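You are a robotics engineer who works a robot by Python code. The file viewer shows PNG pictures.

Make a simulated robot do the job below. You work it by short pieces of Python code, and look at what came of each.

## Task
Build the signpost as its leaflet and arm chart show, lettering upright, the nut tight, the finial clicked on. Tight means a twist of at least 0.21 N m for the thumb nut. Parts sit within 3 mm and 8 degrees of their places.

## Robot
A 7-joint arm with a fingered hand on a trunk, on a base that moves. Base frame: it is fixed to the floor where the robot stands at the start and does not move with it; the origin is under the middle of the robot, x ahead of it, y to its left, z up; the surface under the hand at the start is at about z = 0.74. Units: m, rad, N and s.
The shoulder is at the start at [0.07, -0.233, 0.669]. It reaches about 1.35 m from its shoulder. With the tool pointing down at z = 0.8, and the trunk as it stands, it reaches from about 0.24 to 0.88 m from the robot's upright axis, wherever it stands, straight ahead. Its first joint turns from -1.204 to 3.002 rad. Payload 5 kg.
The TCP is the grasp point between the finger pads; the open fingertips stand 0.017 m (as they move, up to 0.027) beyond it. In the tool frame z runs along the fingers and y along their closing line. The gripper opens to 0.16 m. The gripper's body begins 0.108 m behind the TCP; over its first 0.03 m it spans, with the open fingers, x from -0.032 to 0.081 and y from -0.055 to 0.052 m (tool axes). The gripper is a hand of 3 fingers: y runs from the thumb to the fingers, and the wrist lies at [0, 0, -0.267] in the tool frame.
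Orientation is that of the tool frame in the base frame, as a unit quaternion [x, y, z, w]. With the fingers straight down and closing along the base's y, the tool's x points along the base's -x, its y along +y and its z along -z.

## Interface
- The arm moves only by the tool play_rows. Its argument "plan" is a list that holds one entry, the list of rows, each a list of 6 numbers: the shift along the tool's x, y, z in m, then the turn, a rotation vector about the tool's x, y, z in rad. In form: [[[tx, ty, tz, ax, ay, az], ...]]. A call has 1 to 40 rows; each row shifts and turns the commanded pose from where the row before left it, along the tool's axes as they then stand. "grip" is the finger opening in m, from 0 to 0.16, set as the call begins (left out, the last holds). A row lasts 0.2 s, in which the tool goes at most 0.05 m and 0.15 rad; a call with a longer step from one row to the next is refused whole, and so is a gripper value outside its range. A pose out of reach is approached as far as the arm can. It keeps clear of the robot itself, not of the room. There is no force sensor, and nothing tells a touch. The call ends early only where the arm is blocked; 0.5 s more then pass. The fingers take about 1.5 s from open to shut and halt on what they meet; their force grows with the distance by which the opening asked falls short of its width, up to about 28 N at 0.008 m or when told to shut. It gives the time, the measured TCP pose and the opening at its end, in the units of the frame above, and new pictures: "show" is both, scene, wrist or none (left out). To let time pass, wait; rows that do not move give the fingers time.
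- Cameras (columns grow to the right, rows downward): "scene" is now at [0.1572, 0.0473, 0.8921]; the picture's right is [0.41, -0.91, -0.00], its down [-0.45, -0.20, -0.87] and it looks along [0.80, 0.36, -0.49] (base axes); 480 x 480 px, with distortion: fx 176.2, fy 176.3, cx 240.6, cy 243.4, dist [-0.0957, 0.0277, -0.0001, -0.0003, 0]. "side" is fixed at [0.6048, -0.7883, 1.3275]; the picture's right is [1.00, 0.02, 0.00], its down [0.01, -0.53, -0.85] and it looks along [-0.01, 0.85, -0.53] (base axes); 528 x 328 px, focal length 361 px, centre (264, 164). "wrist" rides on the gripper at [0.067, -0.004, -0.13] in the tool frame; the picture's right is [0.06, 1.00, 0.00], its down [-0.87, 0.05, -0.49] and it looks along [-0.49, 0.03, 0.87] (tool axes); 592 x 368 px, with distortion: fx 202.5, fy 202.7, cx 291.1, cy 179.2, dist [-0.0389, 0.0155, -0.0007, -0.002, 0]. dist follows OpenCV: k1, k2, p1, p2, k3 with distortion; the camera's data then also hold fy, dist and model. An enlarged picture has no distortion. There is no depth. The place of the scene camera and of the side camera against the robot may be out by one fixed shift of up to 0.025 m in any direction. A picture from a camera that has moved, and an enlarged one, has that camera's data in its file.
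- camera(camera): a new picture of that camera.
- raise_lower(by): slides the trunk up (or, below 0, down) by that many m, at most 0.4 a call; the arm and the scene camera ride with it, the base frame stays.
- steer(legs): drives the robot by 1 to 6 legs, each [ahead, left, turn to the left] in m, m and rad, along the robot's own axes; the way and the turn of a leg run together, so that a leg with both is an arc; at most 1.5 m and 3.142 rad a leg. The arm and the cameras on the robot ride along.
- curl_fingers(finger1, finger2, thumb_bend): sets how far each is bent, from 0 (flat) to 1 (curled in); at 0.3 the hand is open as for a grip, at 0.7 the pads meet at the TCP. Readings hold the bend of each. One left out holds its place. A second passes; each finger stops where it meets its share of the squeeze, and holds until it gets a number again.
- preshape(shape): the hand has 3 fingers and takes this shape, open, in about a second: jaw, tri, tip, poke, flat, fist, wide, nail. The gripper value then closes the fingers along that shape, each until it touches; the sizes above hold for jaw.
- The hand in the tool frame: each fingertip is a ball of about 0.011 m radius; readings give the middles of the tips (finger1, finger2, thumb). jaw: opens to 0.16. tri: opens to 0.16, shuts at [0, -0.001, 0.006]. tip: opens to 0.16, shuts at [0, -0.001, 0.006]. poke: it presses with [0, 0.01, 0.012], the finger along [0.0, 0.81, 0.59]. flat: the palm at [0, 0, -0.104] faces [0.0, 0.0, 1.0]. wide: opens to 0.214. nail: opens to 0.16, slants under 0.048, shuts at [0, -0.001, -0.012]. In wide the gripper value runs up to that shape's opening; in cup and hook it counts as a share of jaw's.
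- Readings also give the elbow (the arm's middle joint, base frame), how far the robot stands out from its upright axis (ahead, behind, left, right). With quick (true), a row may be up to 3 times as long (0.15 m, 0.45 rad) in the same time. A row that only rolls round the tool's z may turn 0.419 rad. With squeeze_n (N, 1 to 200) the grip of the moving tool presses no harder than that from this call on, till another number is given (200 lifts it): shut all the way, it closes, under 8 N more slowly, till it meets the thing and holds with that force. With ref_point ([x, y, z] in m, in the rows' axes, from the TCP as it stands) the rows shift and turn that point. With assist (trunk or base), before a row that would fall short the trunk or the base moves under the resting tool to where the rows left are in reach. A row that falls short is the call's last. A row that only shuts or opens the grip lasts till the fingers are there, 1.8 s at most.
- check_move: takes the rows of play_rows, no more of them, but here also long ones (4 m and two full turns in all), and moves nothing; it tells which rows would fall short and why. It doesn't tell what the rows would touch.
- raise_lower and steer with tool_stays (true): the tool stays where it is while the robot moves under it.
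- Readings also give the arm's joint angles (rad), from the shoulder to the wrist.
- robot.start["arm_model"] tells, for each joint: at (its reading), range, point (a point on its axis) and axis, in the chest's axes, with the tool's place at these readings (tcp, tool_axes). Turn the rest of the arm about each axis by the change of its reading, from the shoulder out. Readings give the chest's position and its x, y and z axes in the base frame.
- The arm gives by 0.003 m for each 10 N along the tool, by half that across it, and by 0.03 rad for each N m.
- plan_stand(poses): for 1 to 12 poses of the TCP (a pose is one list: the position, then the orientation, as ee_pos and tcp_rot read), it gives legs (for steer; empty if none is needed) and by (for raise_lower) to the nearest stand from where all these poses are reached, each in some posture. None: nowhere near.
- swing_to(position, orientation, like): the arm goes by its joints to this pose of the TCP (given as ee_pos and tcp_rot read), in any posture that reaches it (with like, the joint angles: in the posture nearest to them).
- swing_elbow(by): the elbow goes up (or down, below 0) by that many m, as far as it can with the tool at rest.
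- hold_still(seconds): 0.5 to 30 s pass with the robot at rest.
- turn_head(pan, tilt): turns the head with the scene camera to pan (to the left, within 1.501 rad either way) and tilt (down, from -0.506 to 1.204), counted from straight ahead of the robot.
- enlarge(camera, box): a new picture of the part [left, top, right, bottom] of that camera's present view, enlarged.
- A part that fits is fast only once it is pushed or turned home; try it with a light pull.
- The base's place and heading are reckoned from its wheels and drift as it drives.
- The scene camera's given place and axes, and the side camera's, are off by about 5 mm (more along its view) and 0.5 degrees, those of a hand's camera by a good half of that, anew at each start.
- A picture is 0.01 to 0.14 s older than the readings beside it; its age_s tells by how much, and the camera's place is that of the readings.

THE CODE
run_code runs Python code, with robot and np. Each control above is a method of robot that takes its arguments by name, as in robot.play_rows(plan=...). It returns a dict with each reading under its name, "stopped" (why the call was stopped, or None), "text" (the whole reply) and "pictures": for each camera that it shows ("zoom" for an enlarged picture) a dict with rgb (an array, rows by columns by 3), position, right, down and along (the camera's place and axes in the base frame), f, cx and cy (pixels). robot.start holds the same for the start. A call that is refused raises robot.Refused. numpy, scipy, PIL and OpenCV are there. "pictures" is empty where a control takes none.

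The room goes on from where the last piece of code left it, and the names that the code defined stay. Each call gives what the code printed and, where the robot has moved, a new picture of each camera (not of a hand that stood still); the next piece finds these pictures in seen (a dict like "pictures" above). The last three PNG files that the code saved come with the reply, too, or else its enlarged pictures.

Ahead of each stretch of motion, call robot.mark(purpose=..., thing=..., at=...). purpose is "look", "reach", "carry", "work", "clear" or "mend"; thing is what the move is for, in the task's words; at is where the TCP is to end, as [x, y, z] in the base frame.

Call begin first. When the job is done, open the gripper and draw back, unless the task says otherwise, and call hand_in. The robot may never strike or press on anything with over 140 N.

Request:
begin()

```text
The code runs in /workdir/runs/start0.
t: 0.0
ee_pos: [0.2535, 0.4082, 0.9838]
tcp_rot: [0.0, 1.0, -0.001, -0.002]
grip_width: 0.1598
shape: jaw
bend: [0.3, 0.3, 0.3]
fingertips: [[0.015, 0.0902, 0.0069], [-0.0152, 0.0895, 0.0073], [0.0003, -0.0924, 0.0045]]
joint angles: [2.958, -0.264, -1.913, 1.225, 1.175, 1.663, -2.3]
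elbow: [0.1802, -0.0526, 1.1903]
trunk travel left (down, up): [-0.059, 0.881]
robot x, y, heading: [0.0003, -0.0017, 0.001]
stands out: [0.39, 0.28, 0.511, 0.318]
chest position: [0.0017, 0.0003, 0.6694]
chest axes: [[1.0, 0.0, -0.0018], [0.0, 1.0, -0.0002], [0.0018, 0.0002, 1.0]]
head pan, tilt: [0.419, 0.508]
at 0 s; pictures: scene, wrist, side
```

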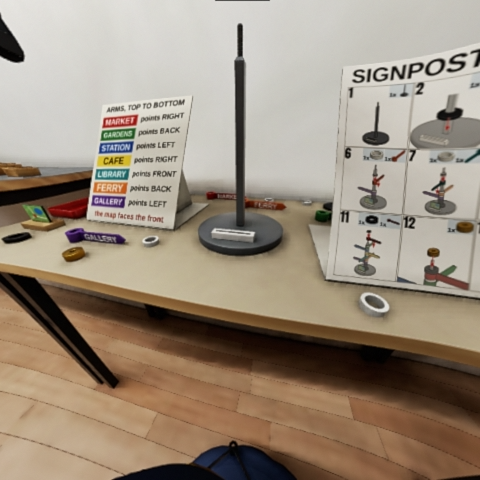

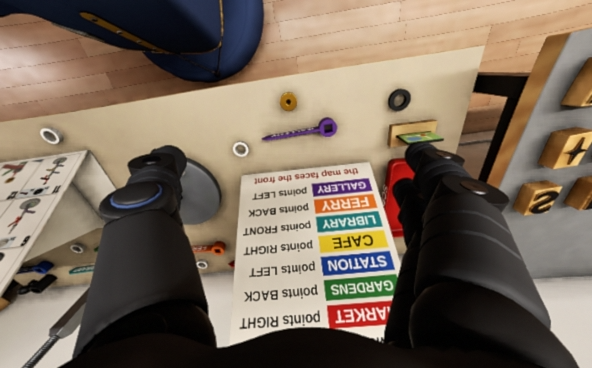

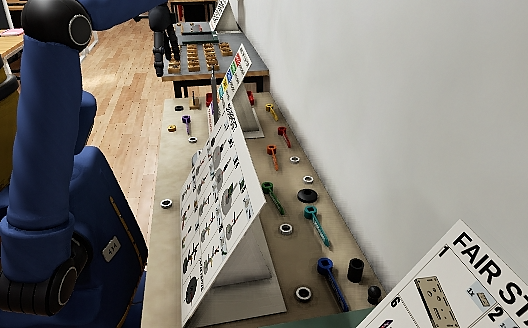

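```python
import numpy as np, cv2
from PIL import Image
print(robot.start.keys())
print(robot.start['arm_model'])
for k,v in robot.start['pictures'].items():
    print(k,{a:(b if a!='rgb' else b.shape) for a,b in v.items()})
def save(p,name,scale=1):
    im=Image.fromarray(p['rgb'] if isinstance(p,dict) else p)
    if scale!=1: im=im.resize((int(im.width*scale),int(im.height*scale)),Image.LANCZOS)
    im.save(name)
r=robot.enlarge(camera='scene',box=[320,40,480,300]); save(r['pictures']['zoom'],'a.png'); print({a:(b if a!='rgb' else b.shape) for a,b in r['pictures']['zoom'].items()})
r=robot.enlarge(camera='scene',box=[70,85,220,235]); save(r['pictures']['zoom'],'b.png')
r=robot.enlarge(camera='scene',box=[160,10,330,270]); save(r['pictures']['zoom'],'c.png')
```

```text
dict_keys(['stopped', 'text', 't', 'ee_pos', 'tcp_rot', 'grip_width', 'shape', 'bend', 'fingertips', 'joint angles', 'elbow', 'trunk travel left (down, up)', 'robot x, y, heading', 'stands out', 'chest position', 'chest axes', 'head pan, tilt', 'pictures', 'arm_model'])
{'at': [2.95868, -0.26424, -1.91288, 1.2254, 1.17426, 1.664, -2.29999], 'range': [[-1.15192, 2.96706], [-0.40143, 2.56563], [-2.56563, 2.56563], [0.03491, 2.51327], [-1.46608, 1.46608], [-2.00713, 2.00713], [-3.00197, 3.00197]], 'point': [[0.0688, -0.1454, 0.0006], [0.0688, -0.2333, 0.0006], [0.0981, -0.1894, 0.1606], [0.1773, -0.0525, 0.5225], [0.3188, 0.3456, 0.5757], [0.2488, 0.4081, 0.5843], [0.2489, 0.4081, 0.5293]], 'axis': [[0.0, -1.0, -0.0002], [0.9836, 0.0, -0.1802], [0.1739, 0.261, 0.9495], [-0.9424, 0.3238, 0.0836], [0.067, -0.0623, 0.9958], [-0.6662, -0.7458, -0.0018], [0.0025, 0.0003, -1.0]], 'slides': [False, False, False, False, False, False, False], 'tcp': [0.2495, 0.4082, 0.3176], 'tool_axes': [[-1.0, -0.0001, -0.0025],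 [-0.0001, 1.0, 0.0003], [0.0025, 0.0003, -1.0]]}
scene {'position': array([0.1572, 0.0473, 0.8921]), 'right': array([ 4.072e-01, -9.134e-01, -5.000e-04]), 'down': array([-0.446 , -0.1983, -0.8728]), 'along': array([ 0.7971,  0.3556, -0.4881]), 'f': 176.2, 'cx': 240.6, 'cy': 243.4, 'fy': 176.3, 'dist': array([-0.0957,  0.0277, -0.0001, -0.0003,  0.    ]), 'model': 'radial', 'age_s': 0.08, 'rgb': (480, 480, 3)}
wrist {'position': array([0.1864, 0.4032, 1.1148]), 'right': array([-6.000e-02,  9.982e-01, -1.000e-04]), 'down': array([0.8695, 0.0523, 0.4914]), 'along': array([ 0.4904,  0.0294, -0.871 ]), 'f': 202.5, 'cx': 291.1, 'cy': 179.2, 'fy': 202.7, 'dist': array([-0.0389,  0.0155, -0.0007, -0.002 ,  0.    ]), 'model': 'radial', 'age_s': 0.09, 'rgb': (368, 592, 3)}
side {'position': array([ 0.6048, -0.7883,  1.3275]), 'right': array([0.9999, 0.0152, 0.    ]), 'down': array([ 0.008 , -0.5267, -0.85  ]), 'along': array([-0.0129,  0.8499, -0.5267]), 'f': 361.0, 'cx': 264.0, 'cy': 164.0, 'age_s': 0.101, 'rgb': (328, 528, 3)}
{'position': array([0.1572, 0.0473, 0.8921]), 'right': array([ 4.072e-01, -9.134e-01, -5.000e-04]), 'down': array([-0.446 , -0.1983, -0.8728]), 'along': array([ 0.7971,  0.3556, -0.4881]), 'f': 299.1, 'cx': 33.7, 'cy': 375.9, 'age_s': 0.08, 'rgb': (480, 480, 3)}
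at 0 s; pictures: a.png, b.png, c.png
```

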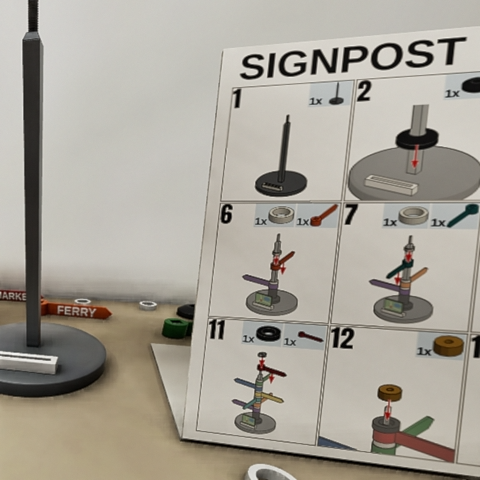

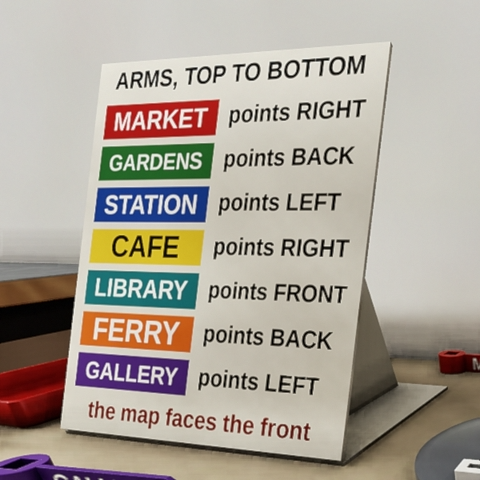

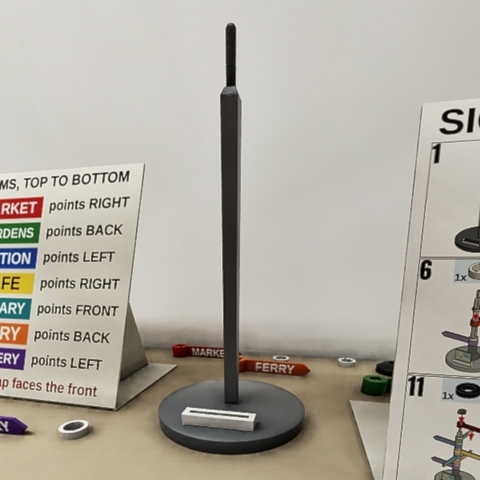

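```python
robot.mark(purpose='look',thing='leaflet',at=[0.2535,0.4082,0.9838])
r=robot.turn_head(pan=-0.45,tilt=0.25)
print(r['text'])
save(r['pictures']['scene'],'a.png',2)
```

```text
t: 1.6
ee_pos: [0.2535, 0.4079, 0.984]
tcp_rot: [0.0, 1.0, -0.001, -0.002]
grip_width: 0.1598
shape: jaw
bend: [0.3, 0.3, 0.3]
fingertips: [[0.015, 0.0902, 0.0069], [-0.0152, 0.0895, 0.0073], [0.0003, -0.0924, 0.0045]]
joint angles: [2.957, -0.264, -1.911, 1.225, 1.173, 1.665, -2.3]
elbow: [0.1799, -0.0512, 1.1874]
trunk travel left (down, up): [-0.059, 0.881]
robot x, y, heading: [0.0003, -0.0017, 0.001]
stands out: [0.391, 0.28, 0.511, 0.318]
chest position: [0.0017, 0.0003, 0.6694]
chest axes: [[1.0, 0.0, -0.0018], [0.0, 1.0, -0.0002], [0.0018, 0.0002, 1.0]]
head pan, tilt: [-0.422, 0.258]
at 2 s; pictures: scene, wrist, side, a.png
```

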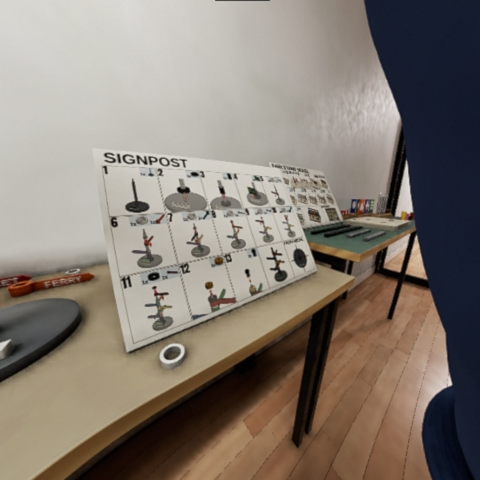

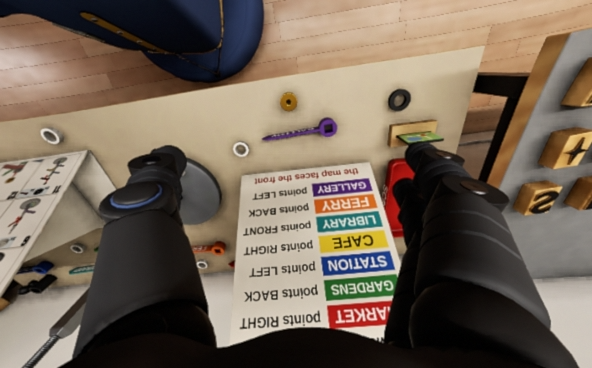

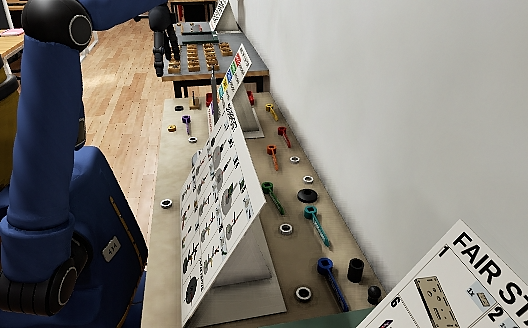

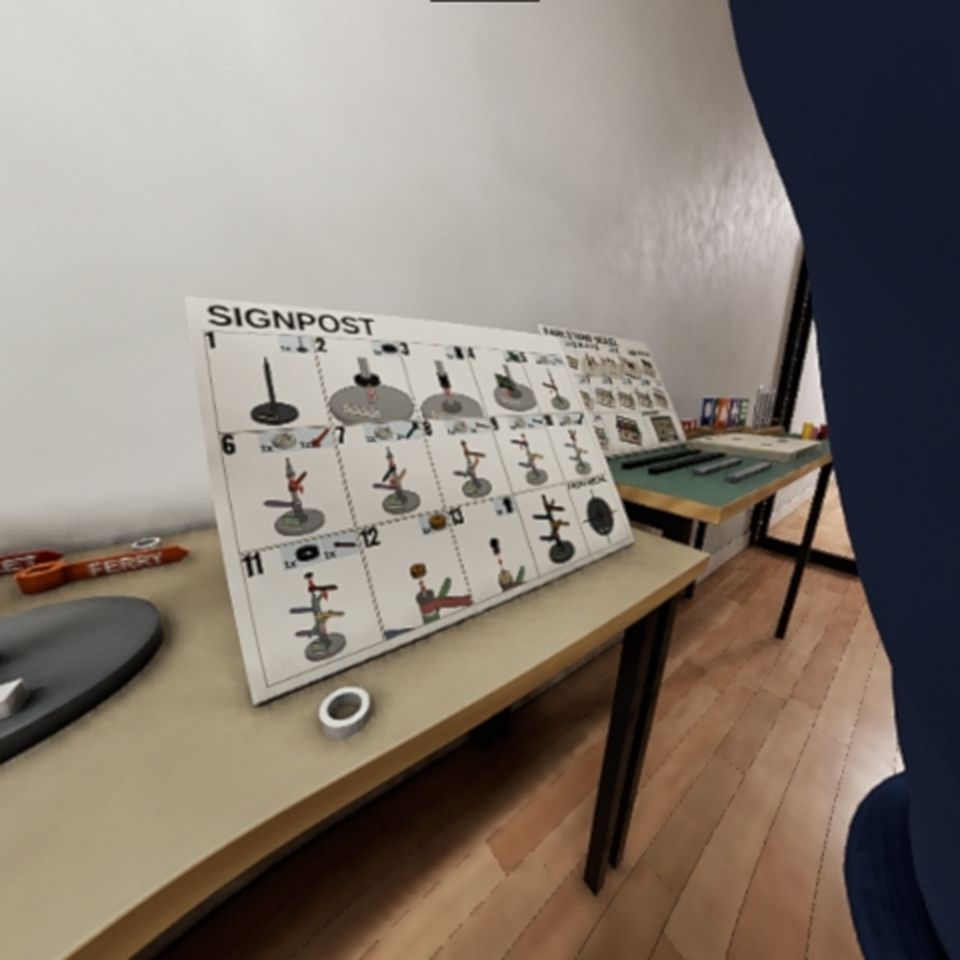

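```python
def zoom(cam,box,name=None,scale=2):
    r=robot.enlarge(camera=cam,box=[int(b) for b in box]); p=r['pictures']['zoom']
    if name: save(p,name,scale)
    return p
zoom('scene',[95,155,205,265],'a.png')
zoom('scene',[190,160,300,270],'b.png')
zoom('scene',[110,245,220,355],'c.png')
```

```text
at 2 s; pictures: a.png, b.png, c.png
```

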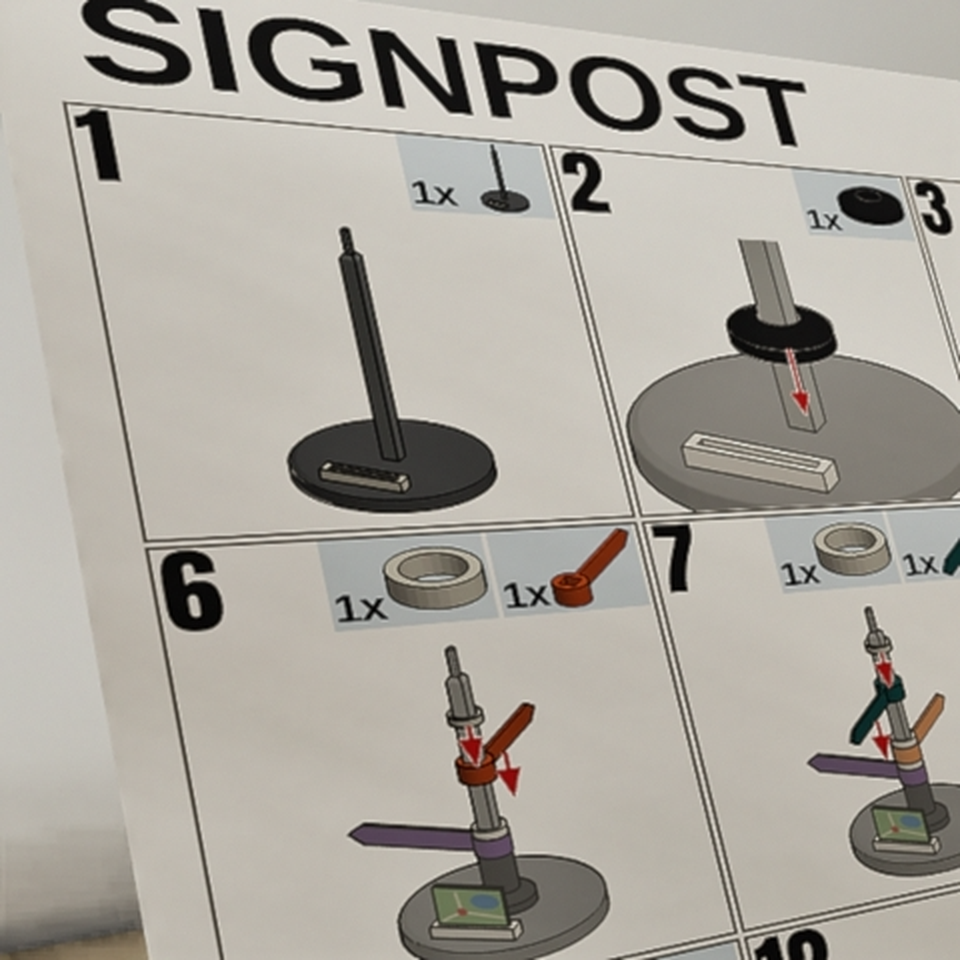

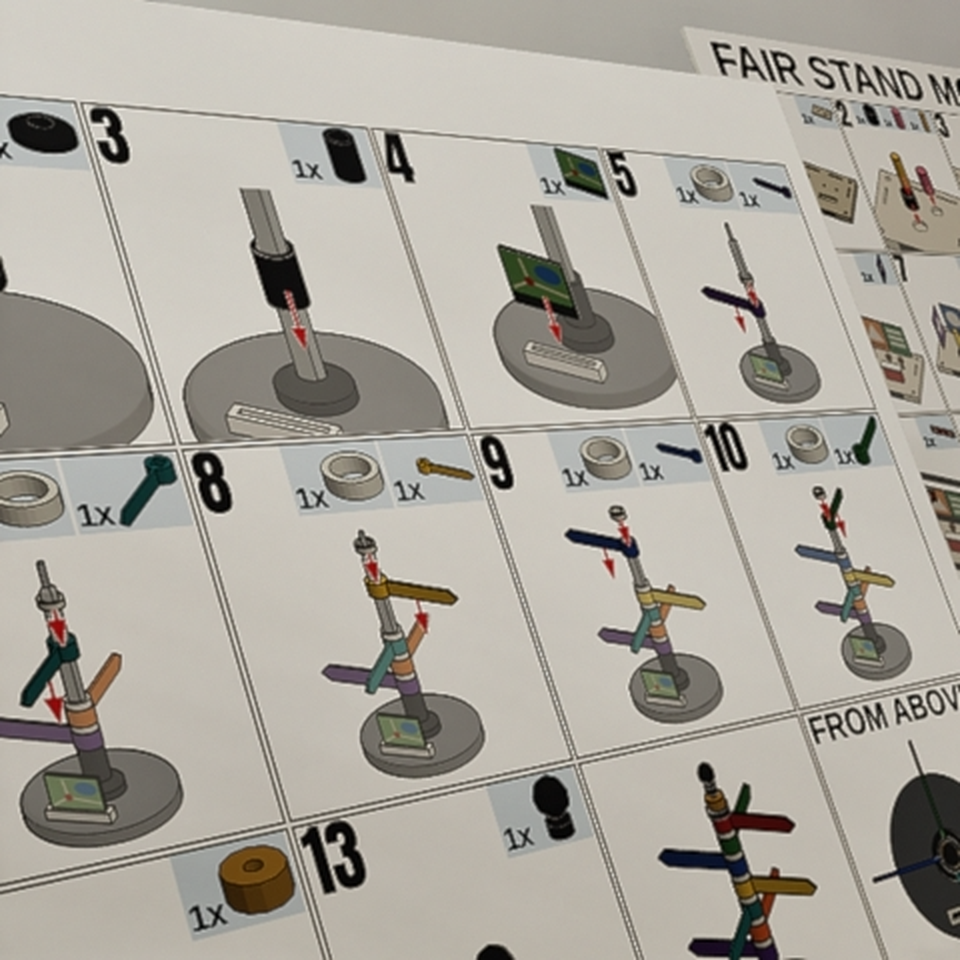

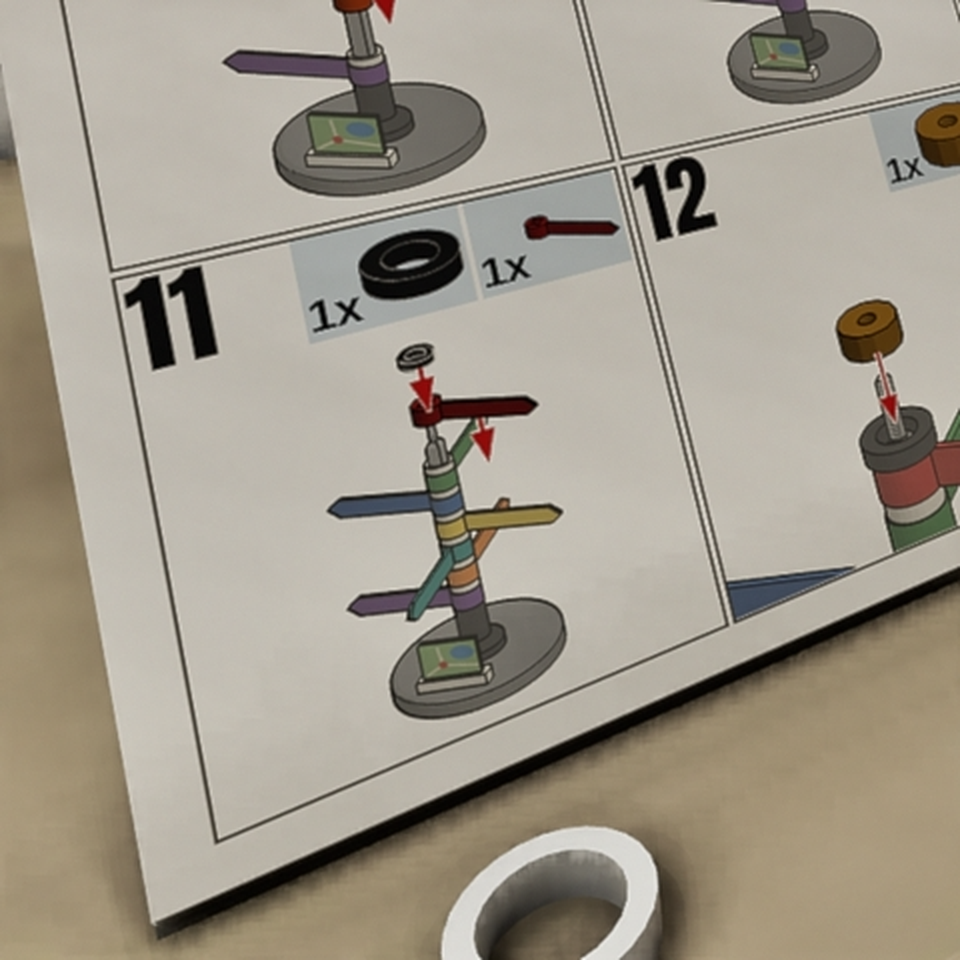

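```python
zoom('scene',[215,225,320,320],'a.png')
zoom('scene',[225,165,295,225],'b.png')
zoom('scene',[160,165,240,220],'c.png')
```

```text
at 2 s; pictures: a.png, b.png, c.png
```

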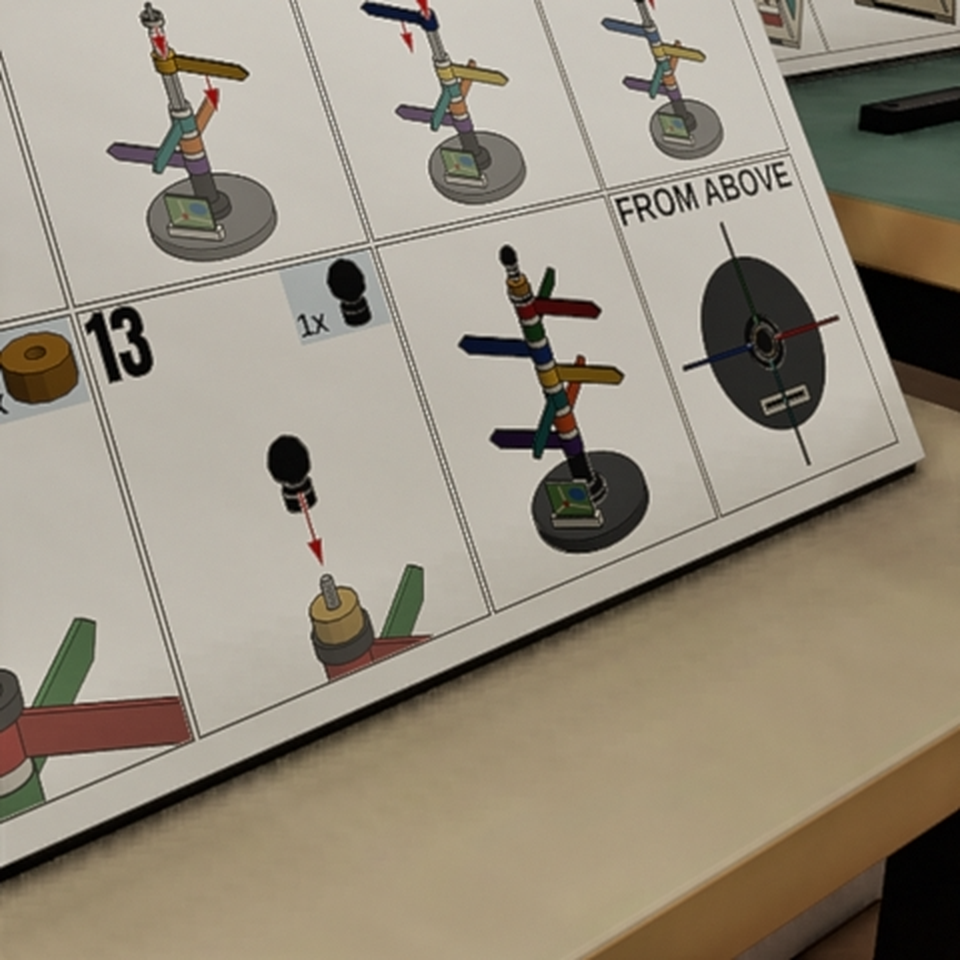

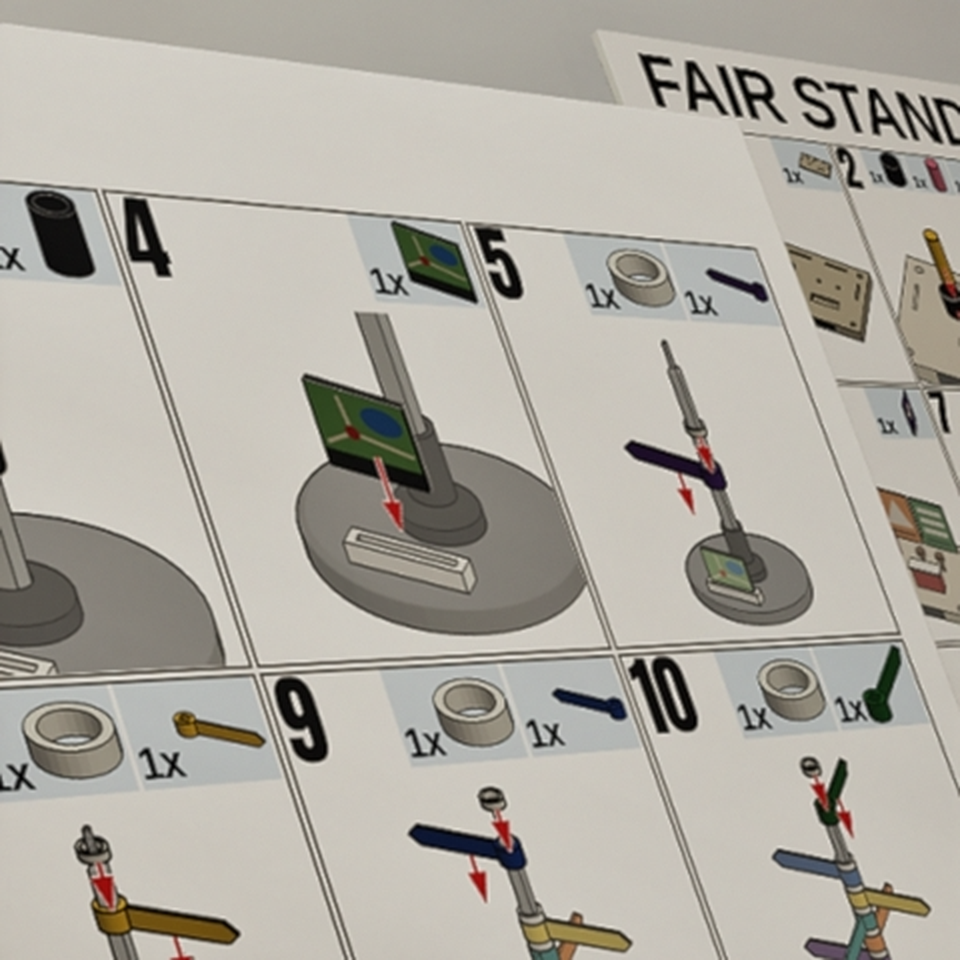

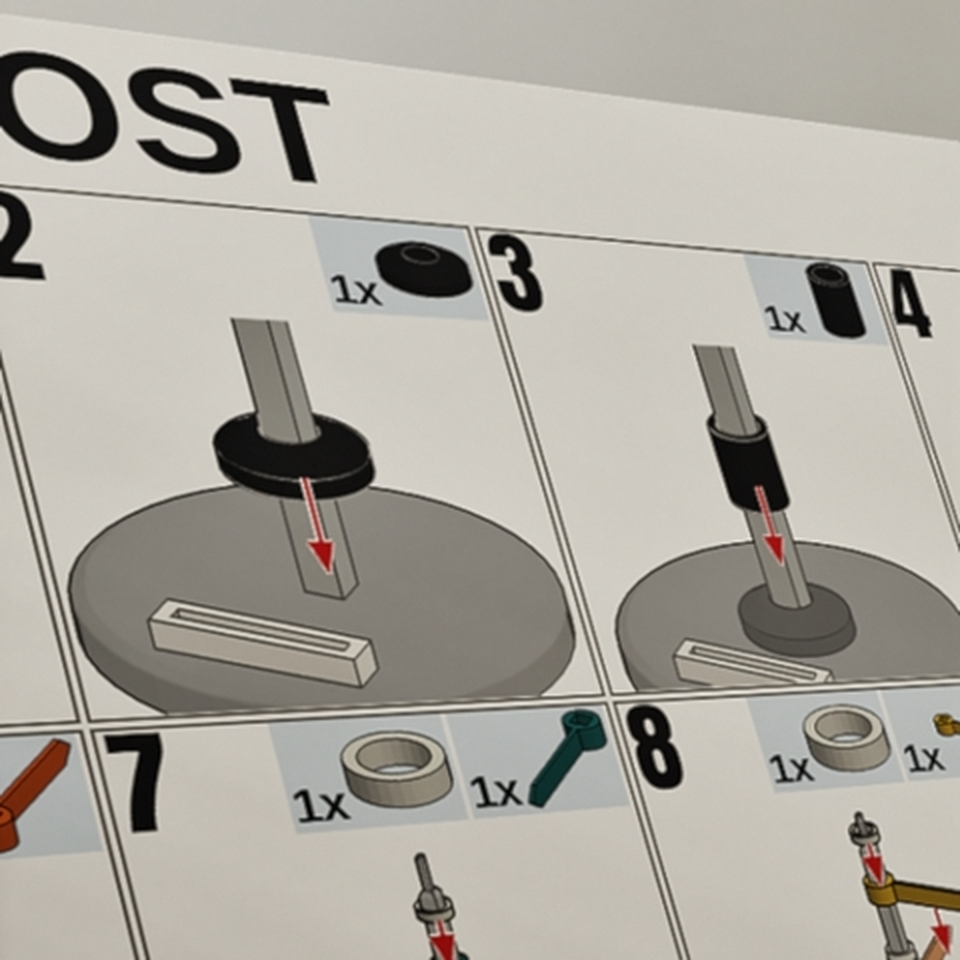

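```python
S_leaf=robot.camera(camera='scene')['pictures']['scene']
Z={}
Z['s1']=zoom('side',[255,215,400,328],'a.png',2)
Z['s2']=zoom('side',[240,145,340,240],'b.png',2)
Z['s3']=zoom('side',[160,60,305,175],'c.png',2)
```

```text
at 2 s; pictures: a.png, b.png, c.png
```

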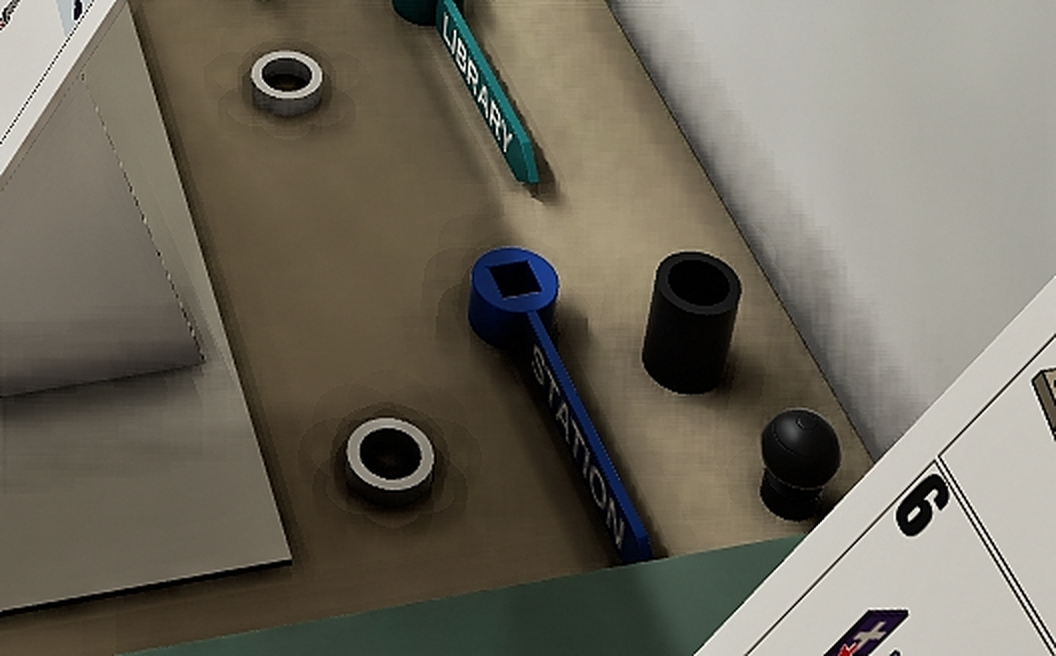

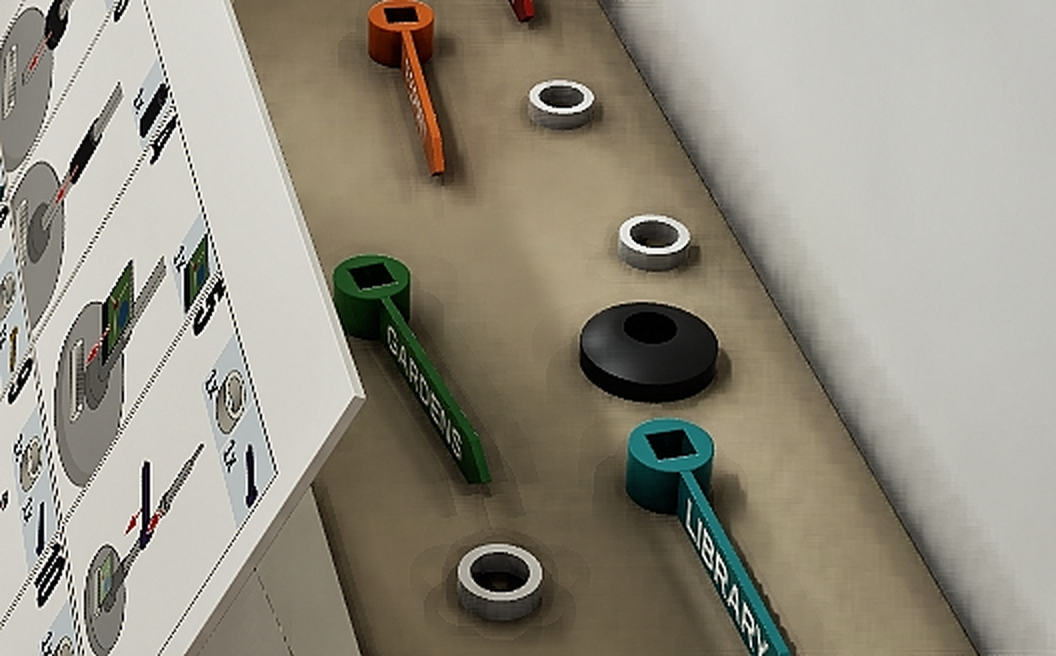

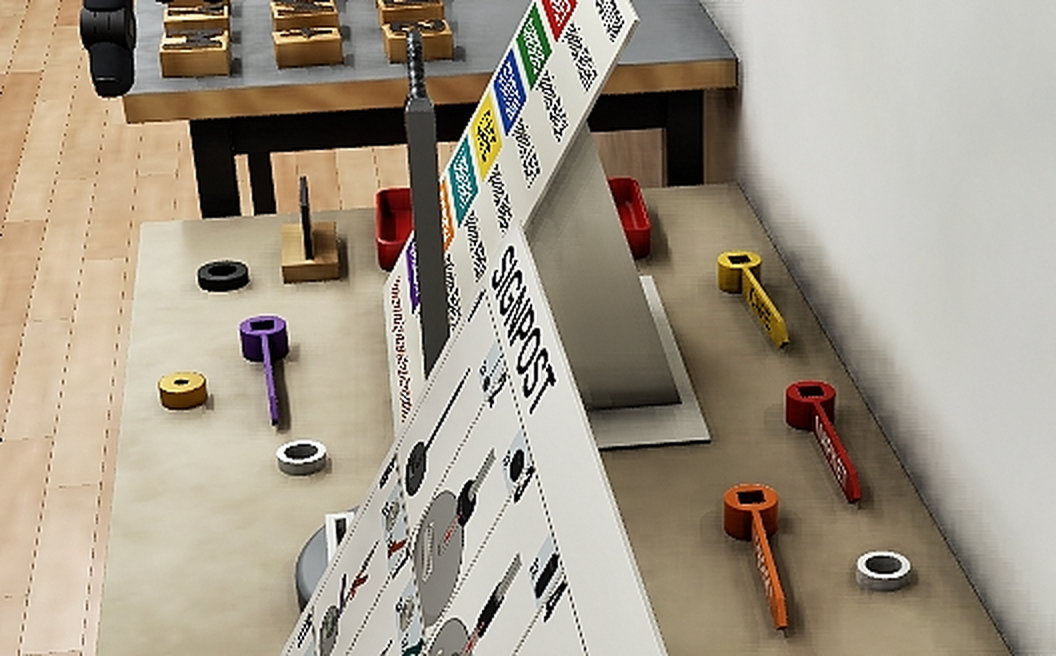

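```python
from scipy.spatial.transform import Rotation as Rot
np.set_printoptions(precision=4,suppress=True,linewidth=160)
def K_of(p):
    return np.array([[p['f'],0,p['cx']],[0,p.get('fy',p['f']),p['cy']],[0,0,1.]])
def Rcam(p): return np.array([p['right'],p['down'],p['along']]).T
def ray(p,u,v):
    if 'dist' in p and p['dist'] is not None:
        x=cv2.undistortPointsIter(np.array([[[u,v]]],float),K_of(p),np.array(p['dist'],float),None,None,(cv2.TERM_CRITERIA_COUNT|cv2.TERM_CRITERIA_EPS,50,1e-10))[0,0]
    else: x=np.array([(u-p['cx'])/p['f'],(v-p['cy'])/p['f']])
    d=Rcam(p)@np.array([x[0],x[1],1.]); return np.array(p['position'],float),d/np.linalg.norm(d)
def onz(p,u,v,z):
    o,d=ray(p,u,v); return o+d*(z-o[2])/d[2]
def proj(p,X):
    X=np.atleast_2d(np.array(X,float)); c=(X-p['position'])@Rcam(p)
    d=np.array(p['dist'],float) if 'dist' in p and p['dist'] is not None else np.zeros(5)
    uv,_=cv2.projectPoints(c,np.zeros(3),np.zeros(3),K_of(p),d); return uv[:,0].squeeze()
def tri(rays):
    A=np.zeros((3,3));b=np.zeros(3)
    for o,d in rays:
        M=np.eye(3)-np.outer(d,d);A+=M;b+=M@o
    X=np.linalg.solve(A,b); return X,[np.linalg.norm(np.cross(X-o,d)) for o,d in rays]
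def h(u): return (u+0.5)/2-0.5
z0=0.74
L={'s1':{'ringA':(286,72,.008),'ringB':(390,452,.008),'station':(513,278,.02),'station_tip':(645,545,.015),'sleeve':(698,280,.04),'finial_base':(790,500,0),'libtip':(535,170,.01),'foot_corner':(291,561,0),'wall1':(607,0,0),'wall2':(872,460,0)},
's2':{'ferry':(401,15,.02),'ferrytip':(441,170,.01),'ringC':(561,96,.008),'ringD':(654,234,.008),'collar':(649,325,.014),'gardens':(371,274,.02),'gardtip':(485,475,.01),'library':(670,443,.02),'ringA':(499,569,.008),'wall':(980,655,0)},
's3':{'washer':(222,270,.008),'nut':(183,382,.012),'gallery':(263,325,.02),'galtip':(275,420,.01),'ringE':(301,452,.008),'cafe':(739,259,.02),'cafetip':(786,340,.01),'market':(810,391,.02),'markettip':(856,495,.01),'ferry':(750,497,.02),'ringC':(883,564,.008),'chartfoot':(711,441,0),'chartfoot2':(652,276,0),'tc1':(141,222,0),'tc2':(738,183,0),'te':(98,655,0)}}
for k in L:
    for n,(u,v,hh) in L[k].items(): print(k,n,onz(Z[k],h(u),h(v),z0+hh))
W0=robot.start['pictures']['wrist']; S0=robot.start['pictures']['scene']; D0=robot.start['pictures']['side']
for n,(u,v,hh) in {'nut':(288,100,.012),'washer':(400,99,.008),'gallery':(328,127,.02),'ringE':(240,149,.008),'ringF':(50,135,.008)}.items(): print('wrist',n,onz(W0,u,v,z0+hh))
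for n,(u,v,hh) in {'nut':(73,252,.012),'gallery':(75,232,.02),'ringE':(150,239,.008),'ringF':(374,301,.008),'post':(240,226,.012)}.items(): print('scene',n,onz(S0,u,v,z0+hh))
print(onz(D0,166,203,z0+.008))
print('post top',tri([ray(S0,239.5,24),ray(Z['s3'],h(414),h(28))]))
print('leaflet top left',tri([ray(S0,342,67),ray(Z['s3'],h(523),h(228)),ray(S_leaf,93,148)]))
print('leaflet top right',tri([ray(Z['s2'],h(362),h(398)),ray(S_leaf,279,174)]))
print('chart top right',tri([ray(S0,193,96),ray(Z['s3'],h(637),h(18))]))
print('leaflet bl',onz(S_leaf,127,352,z0),'br',onz(S_leaf,317,273,z0),'table corner',onz(S_leaf,355,277,z0))
zoom('wrist',[220,70,460,220],'a.png',2)
```

```text
s1 ringA [ 0.6465 -0.1379  0.748 ]
s1 ringB [ 0.6744 -0.3248  0.748 ]
s1 station [ 0.7227 -0.2589  0.76  ]
s1 station_tip [ 0.7511 -0.3645  0.755 ]
s1 sleeve [ 0.782  -0.2775  0.78  ]
s1 finial_base [ 0.8059 -0.3355  0.74  ]
s1 libtip [ 0.7403 -0.1945  0.75  ]
s1 foot_corner [ 0.6404 -0.3611  0.74  ]
s1 wall1 [ 0.7879 -0.0806  0.74  ]
s1 wall2 [ 0.8373 -0.3192  0.74  ]
s2 ferry [0.6137 0.2314 0.76  ]
s2 ferrytip [0.6307 0.113  0.75  ]
s2 ringC [0.686  0.1789 0.748 ]
s2 ringD [0.7181 0.0683 0.748 ]
s2 collar [ 0.7094 -0.0036  0.754 ]
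s2 gardens [0.6013 0.0207 0.76  ]
s2 gardtip [ 0.6432 -0.0902  0.75  ]
s2 library [ 0.7096 -0.0834  0.76  ]
s2 ringA [ 0.6466 -0.1379  0.748 ]
s2 wall [ 0.8064 -0.1691  0.74  ]
s3 washer [0.236  0.5814 0.748 ]
s3 nut [0.2528 0.3909 0.752 ]
s3 gallery [0.2908 0.461  0.76  ]
s3 galtip [0.3207 0.3427 0.75  ]
s3 ringE [0.3435 0.3047 0.748 ]
s3 cafe [0.606  0.5784 0.76  ]
s3 cafetip [0.6376 0.4644 0.75  ]
s3 market [0.6506 0.3677 0.76  ]
s3 markettip [0.6744 0.253  0.75  ]
s3 ferry [0.613  0.2317 0.76  ]
s3 ringC [0.6858 0.1791 0.748 ]
s3 chartfoot [0.5895 0.3381 0.74  ]
s3 chartfoot2 [0.5434 0.594  0.74  ]
s3 tc1 [0.1489 0.6924 0.74  ]
s3 tc2 [0.6048 0.7827 0.74  ]
s3 te [0.2761 0.0948 0.74  ]
wrist nut [0.2375 0.4011 0.752 ]
wrist washer [0.2235 0.5937 0.748 ]
wrist gallery [0.2769 0.4738 0.76  ]
wrist ringE [0.3324 0.3136 0.748 ]
wrist ringF [ 0.3253 -0.0423  0.748 ]
scene nut [0.2511 0.383  0.752 ]
scene gallery [0.2863 0.4464 0.76  ]
scene ringE [0.3411 0.3079 0.748 ]
scene ringF [ 0.3338 -0.0341  0.748 ]
scene post [0.45   0.1792 0.752 ]
[ 0.3392 -0.0492  0.748 ]
post top (array([0.4514, 0.1804, 1.0399]), [np.float64(0.001530144144686104), np.float64(0.0015301441446860316)])
leaflet top left (array([0.5125, 0.0447, 0.9978]), [np.float64(0.0025068451135004132), np.float64(0.002417089170957311), np.float64(0.0017864523962087904)])
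leaflet top right (array([ 0.5996, -0.362 ,  0.9898]), [np.float64(0.00500430662362786), np.float64(0.005004306623627596)])
chart top right (array([0.5494, 0.3376, 0.9993]), [np.float64(0.0016486195019662503), np.float64(0.0016486195019659187)])
leaflet bl [0.3671 0.0118 0.74  ] br [ 0.4459 -0.3856  0.74  ] table corner [ 0.3877 -0.4514  0.74  ]
at 2 s; pictures: a.png
```

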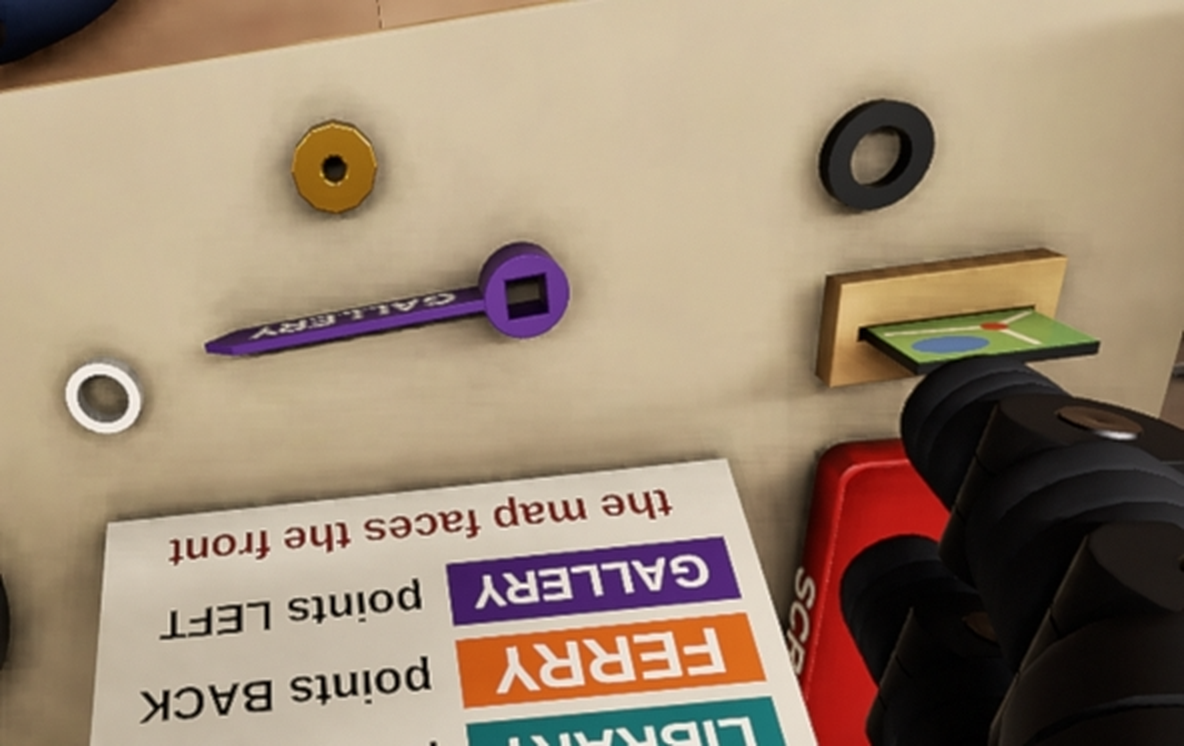

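```python
AM=robot.start['arm_model']
q0=np.array(AM['at']); AX=np.array(AM['axis']); AX/=np.linalg.norm(AX,axis=1)[:,None]; PT=np.array(AM['point']); RNG=np.array(AM['range'])
def fk(q,chest):
    R=np.eye(3);t=np.zeros(3);pts=[];axs=[]
    for i in range(7):
        p=R@PT[i]+t;a=R@AX[i];pts.append(p+chest);axs.append(a)
        Ri=Rot.from_rotvec(a*(q[i]-q0[i])).as_matrix()
        R=Ri@R;t=Ri@(t-p)+p
    return R@np.array(AM['tcp'])+t+chest, R@np.array(AM['tool_axes']).T, np.array(pts),np.array(axs)
ch=np.array(robot.start['chest position'])
p,R,pts,axs=fk(np.array(robot.start['joint angles']),ch);print(p,R,pts,np.linalg.norm(np.diff(pts,axis=0),axis=1))
print(fk(np.zeros(7),ch))
zoom('side',[0,0,264,164],'a.png',2)
zoom('side',[110,0,220,90],'b.png',2)
print(proj(D0,pts), proj(D0,p))
print(robot.check_move(plan=[[[0,0,-0.1,0,0,0]]])['text'])
```

```text
[0.2513 0.4086 0.9872] [[-1.     -0.0007  0.0013]
 [-0.0007  1.      0.0016]
 [-0.0013  0.0016 -1.    ]] [[ 0.0705 -0.1451  0.67  ]
 [ 0.0705 -0.233   0.67  ]
 [ 0.0999 -0.1891  0.83  ]
 [ 0.1794 -0.0523  1.1919]
 [ 0.321   0.3457  1.2452]
 [ 0.2509  0.4082  1.2539]
 [ 0.251   0.4082  1.1989]] [0.0879 0.1685 0.395  0.4258 0.0942 0.055 ]
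(array([ 0.073 , -0.2328, -0.6768]), array([[ 0.0001,  1.    ,  0.0019],
       [ 1.    , -0.0001,  0.0003],
       [ 0.0003,  0.0019, -1.    ]]), array([[ 0.0705, -0.1451,  0.67  ],
       [ 0.0705, -0.233 ,  0.67  ],
       [ 0.0708, -0.233 ,  0.5015],
       [ 0.1092, -0.2329,  0.1084],
       [ 0.0723, -0.2328, -0.3158],
       [ 0.0725, -0.2328, -0.4101],
       [ 0.0726, -0.2328, -0.4651]]), array([[ 0.    , -1.    , -0.0002],
       [-1.    , -0.    , -0.0017],
       [ 0.0018,  0.0002, -1.    ],
       [ 0.    , -1.    , -0.0002],
       [-1.    ,  0.    , -0.0018],
       [-0.0001, -1.    , -0.0002],
       [ 0.0019,  0.0003, -1.    ]]))
[[ 53.595  250.5848]
 [ 33.9611 278.6787]
 [ 33.9099 211.9301]
 [ 51.1272  22.2819]
 [168.7976 -25.154 ]
 [149.7154 -30.2394]
 [152.7725  -9.5811]] [163.2323  60.6065]
would fall short: row 1 (row 1: the arm would meet the robot's body; short by 0.013 m and 0.0 rad; another posture of the arm reaches the last pose; with assist the robot looks for a place from which the rows are in reach)
fingertips at the last pose, as now bent (base frame): [[0.237, 0.498, 1.078], [0.267, 0.498, 1.078], [0.252, 0.316, 1.08]]
at 2 s; pictures: scene, wrist, side, a.png, b.png
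```

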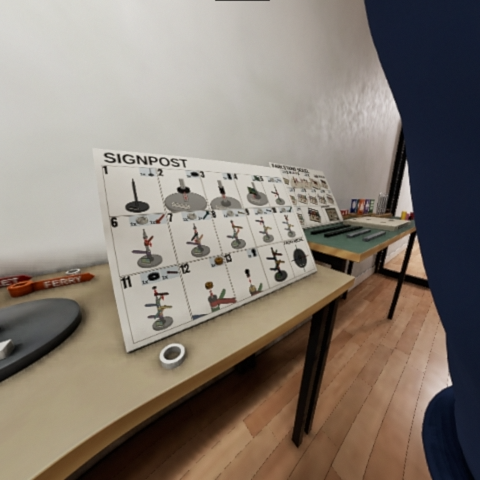

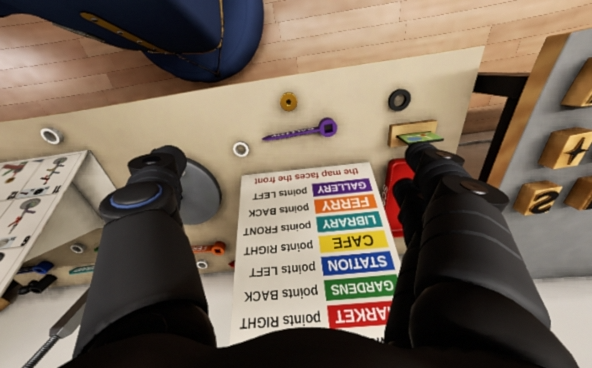

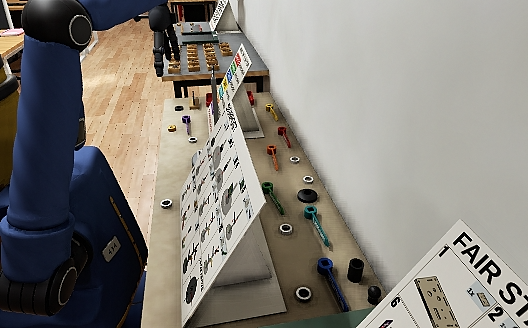

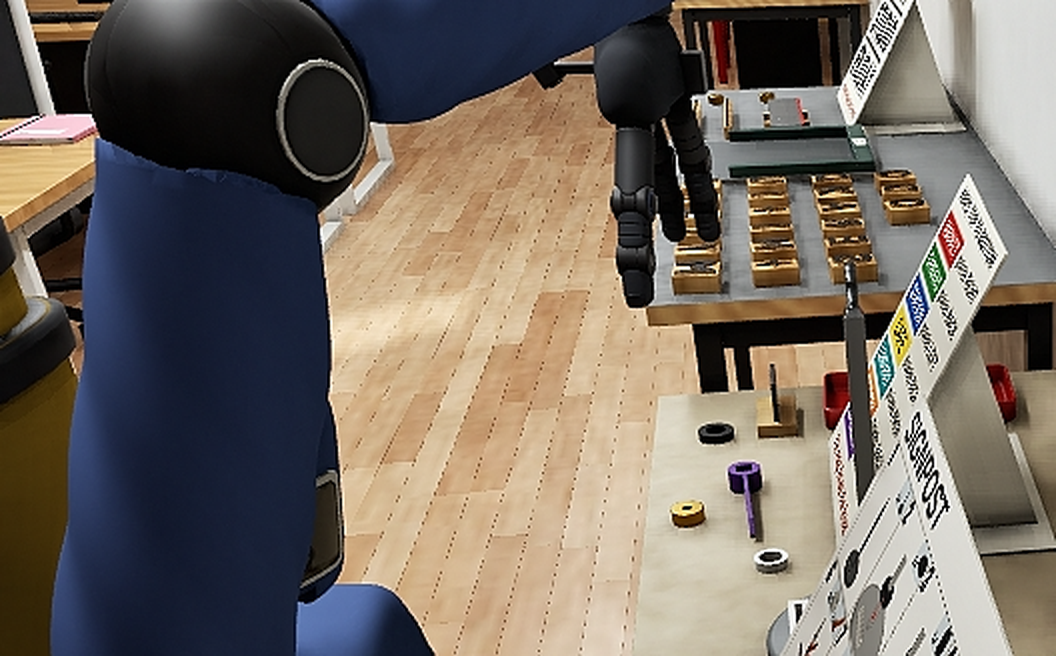

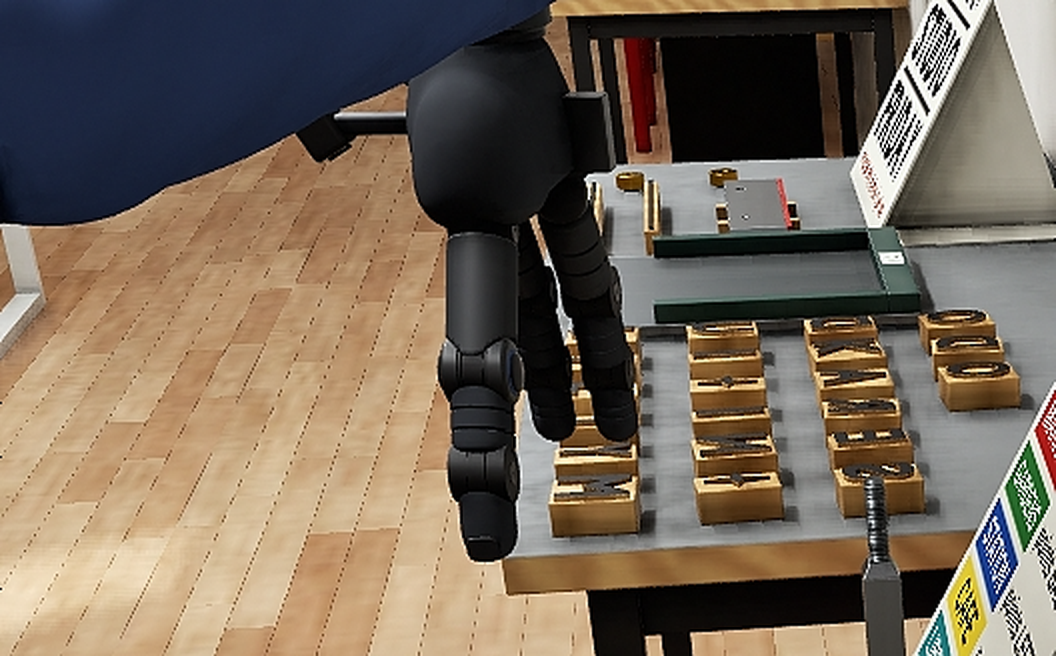

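```python
Z['ringF_leaf']=zoom('scene',[133,315,213,395])
robot.mark(purpose='look',thing='post and map slot',at=[0.2535,0.4082,0.9838])
r=robot.turn_head(pan=0.6,tilt=0.2); S1=r['pictures']['scene']; print(r['head pan, tilt'])
def zoomat(cam,X,name=None,scale=2,size=None,p=None):
    if p is None: p=robot.camera(camera=cam)['pictures'][cam]
    u,v=proj(p,X); H,W=p['rgb'].shape[:2]
    w=W/6 if size is None else size; hh=w*H/W
    l=min(max(u-w/2,0),W-w); t=min(max(v-hh/2,0),H-hh)
    return zoom(cam,[round(l),round(t),round(l+w),round(t+hh)],name,scale)
Z['top1']=zoomat('scene',[0.451,0.18,1.015],'a.png',p=S1)
Z['base1']=zoomat('scene',[0.42,0.18,0.76],'b.png',p=S1,size=110)
Z['map1']=zoomat('scene',[0.29,0.6,0.77],'c.png',p=S1,size=80)
```

```text
[0.599, 0.199]
at 3 s; pictures: scene, wrist, side, a.png, b.png, c.png
```

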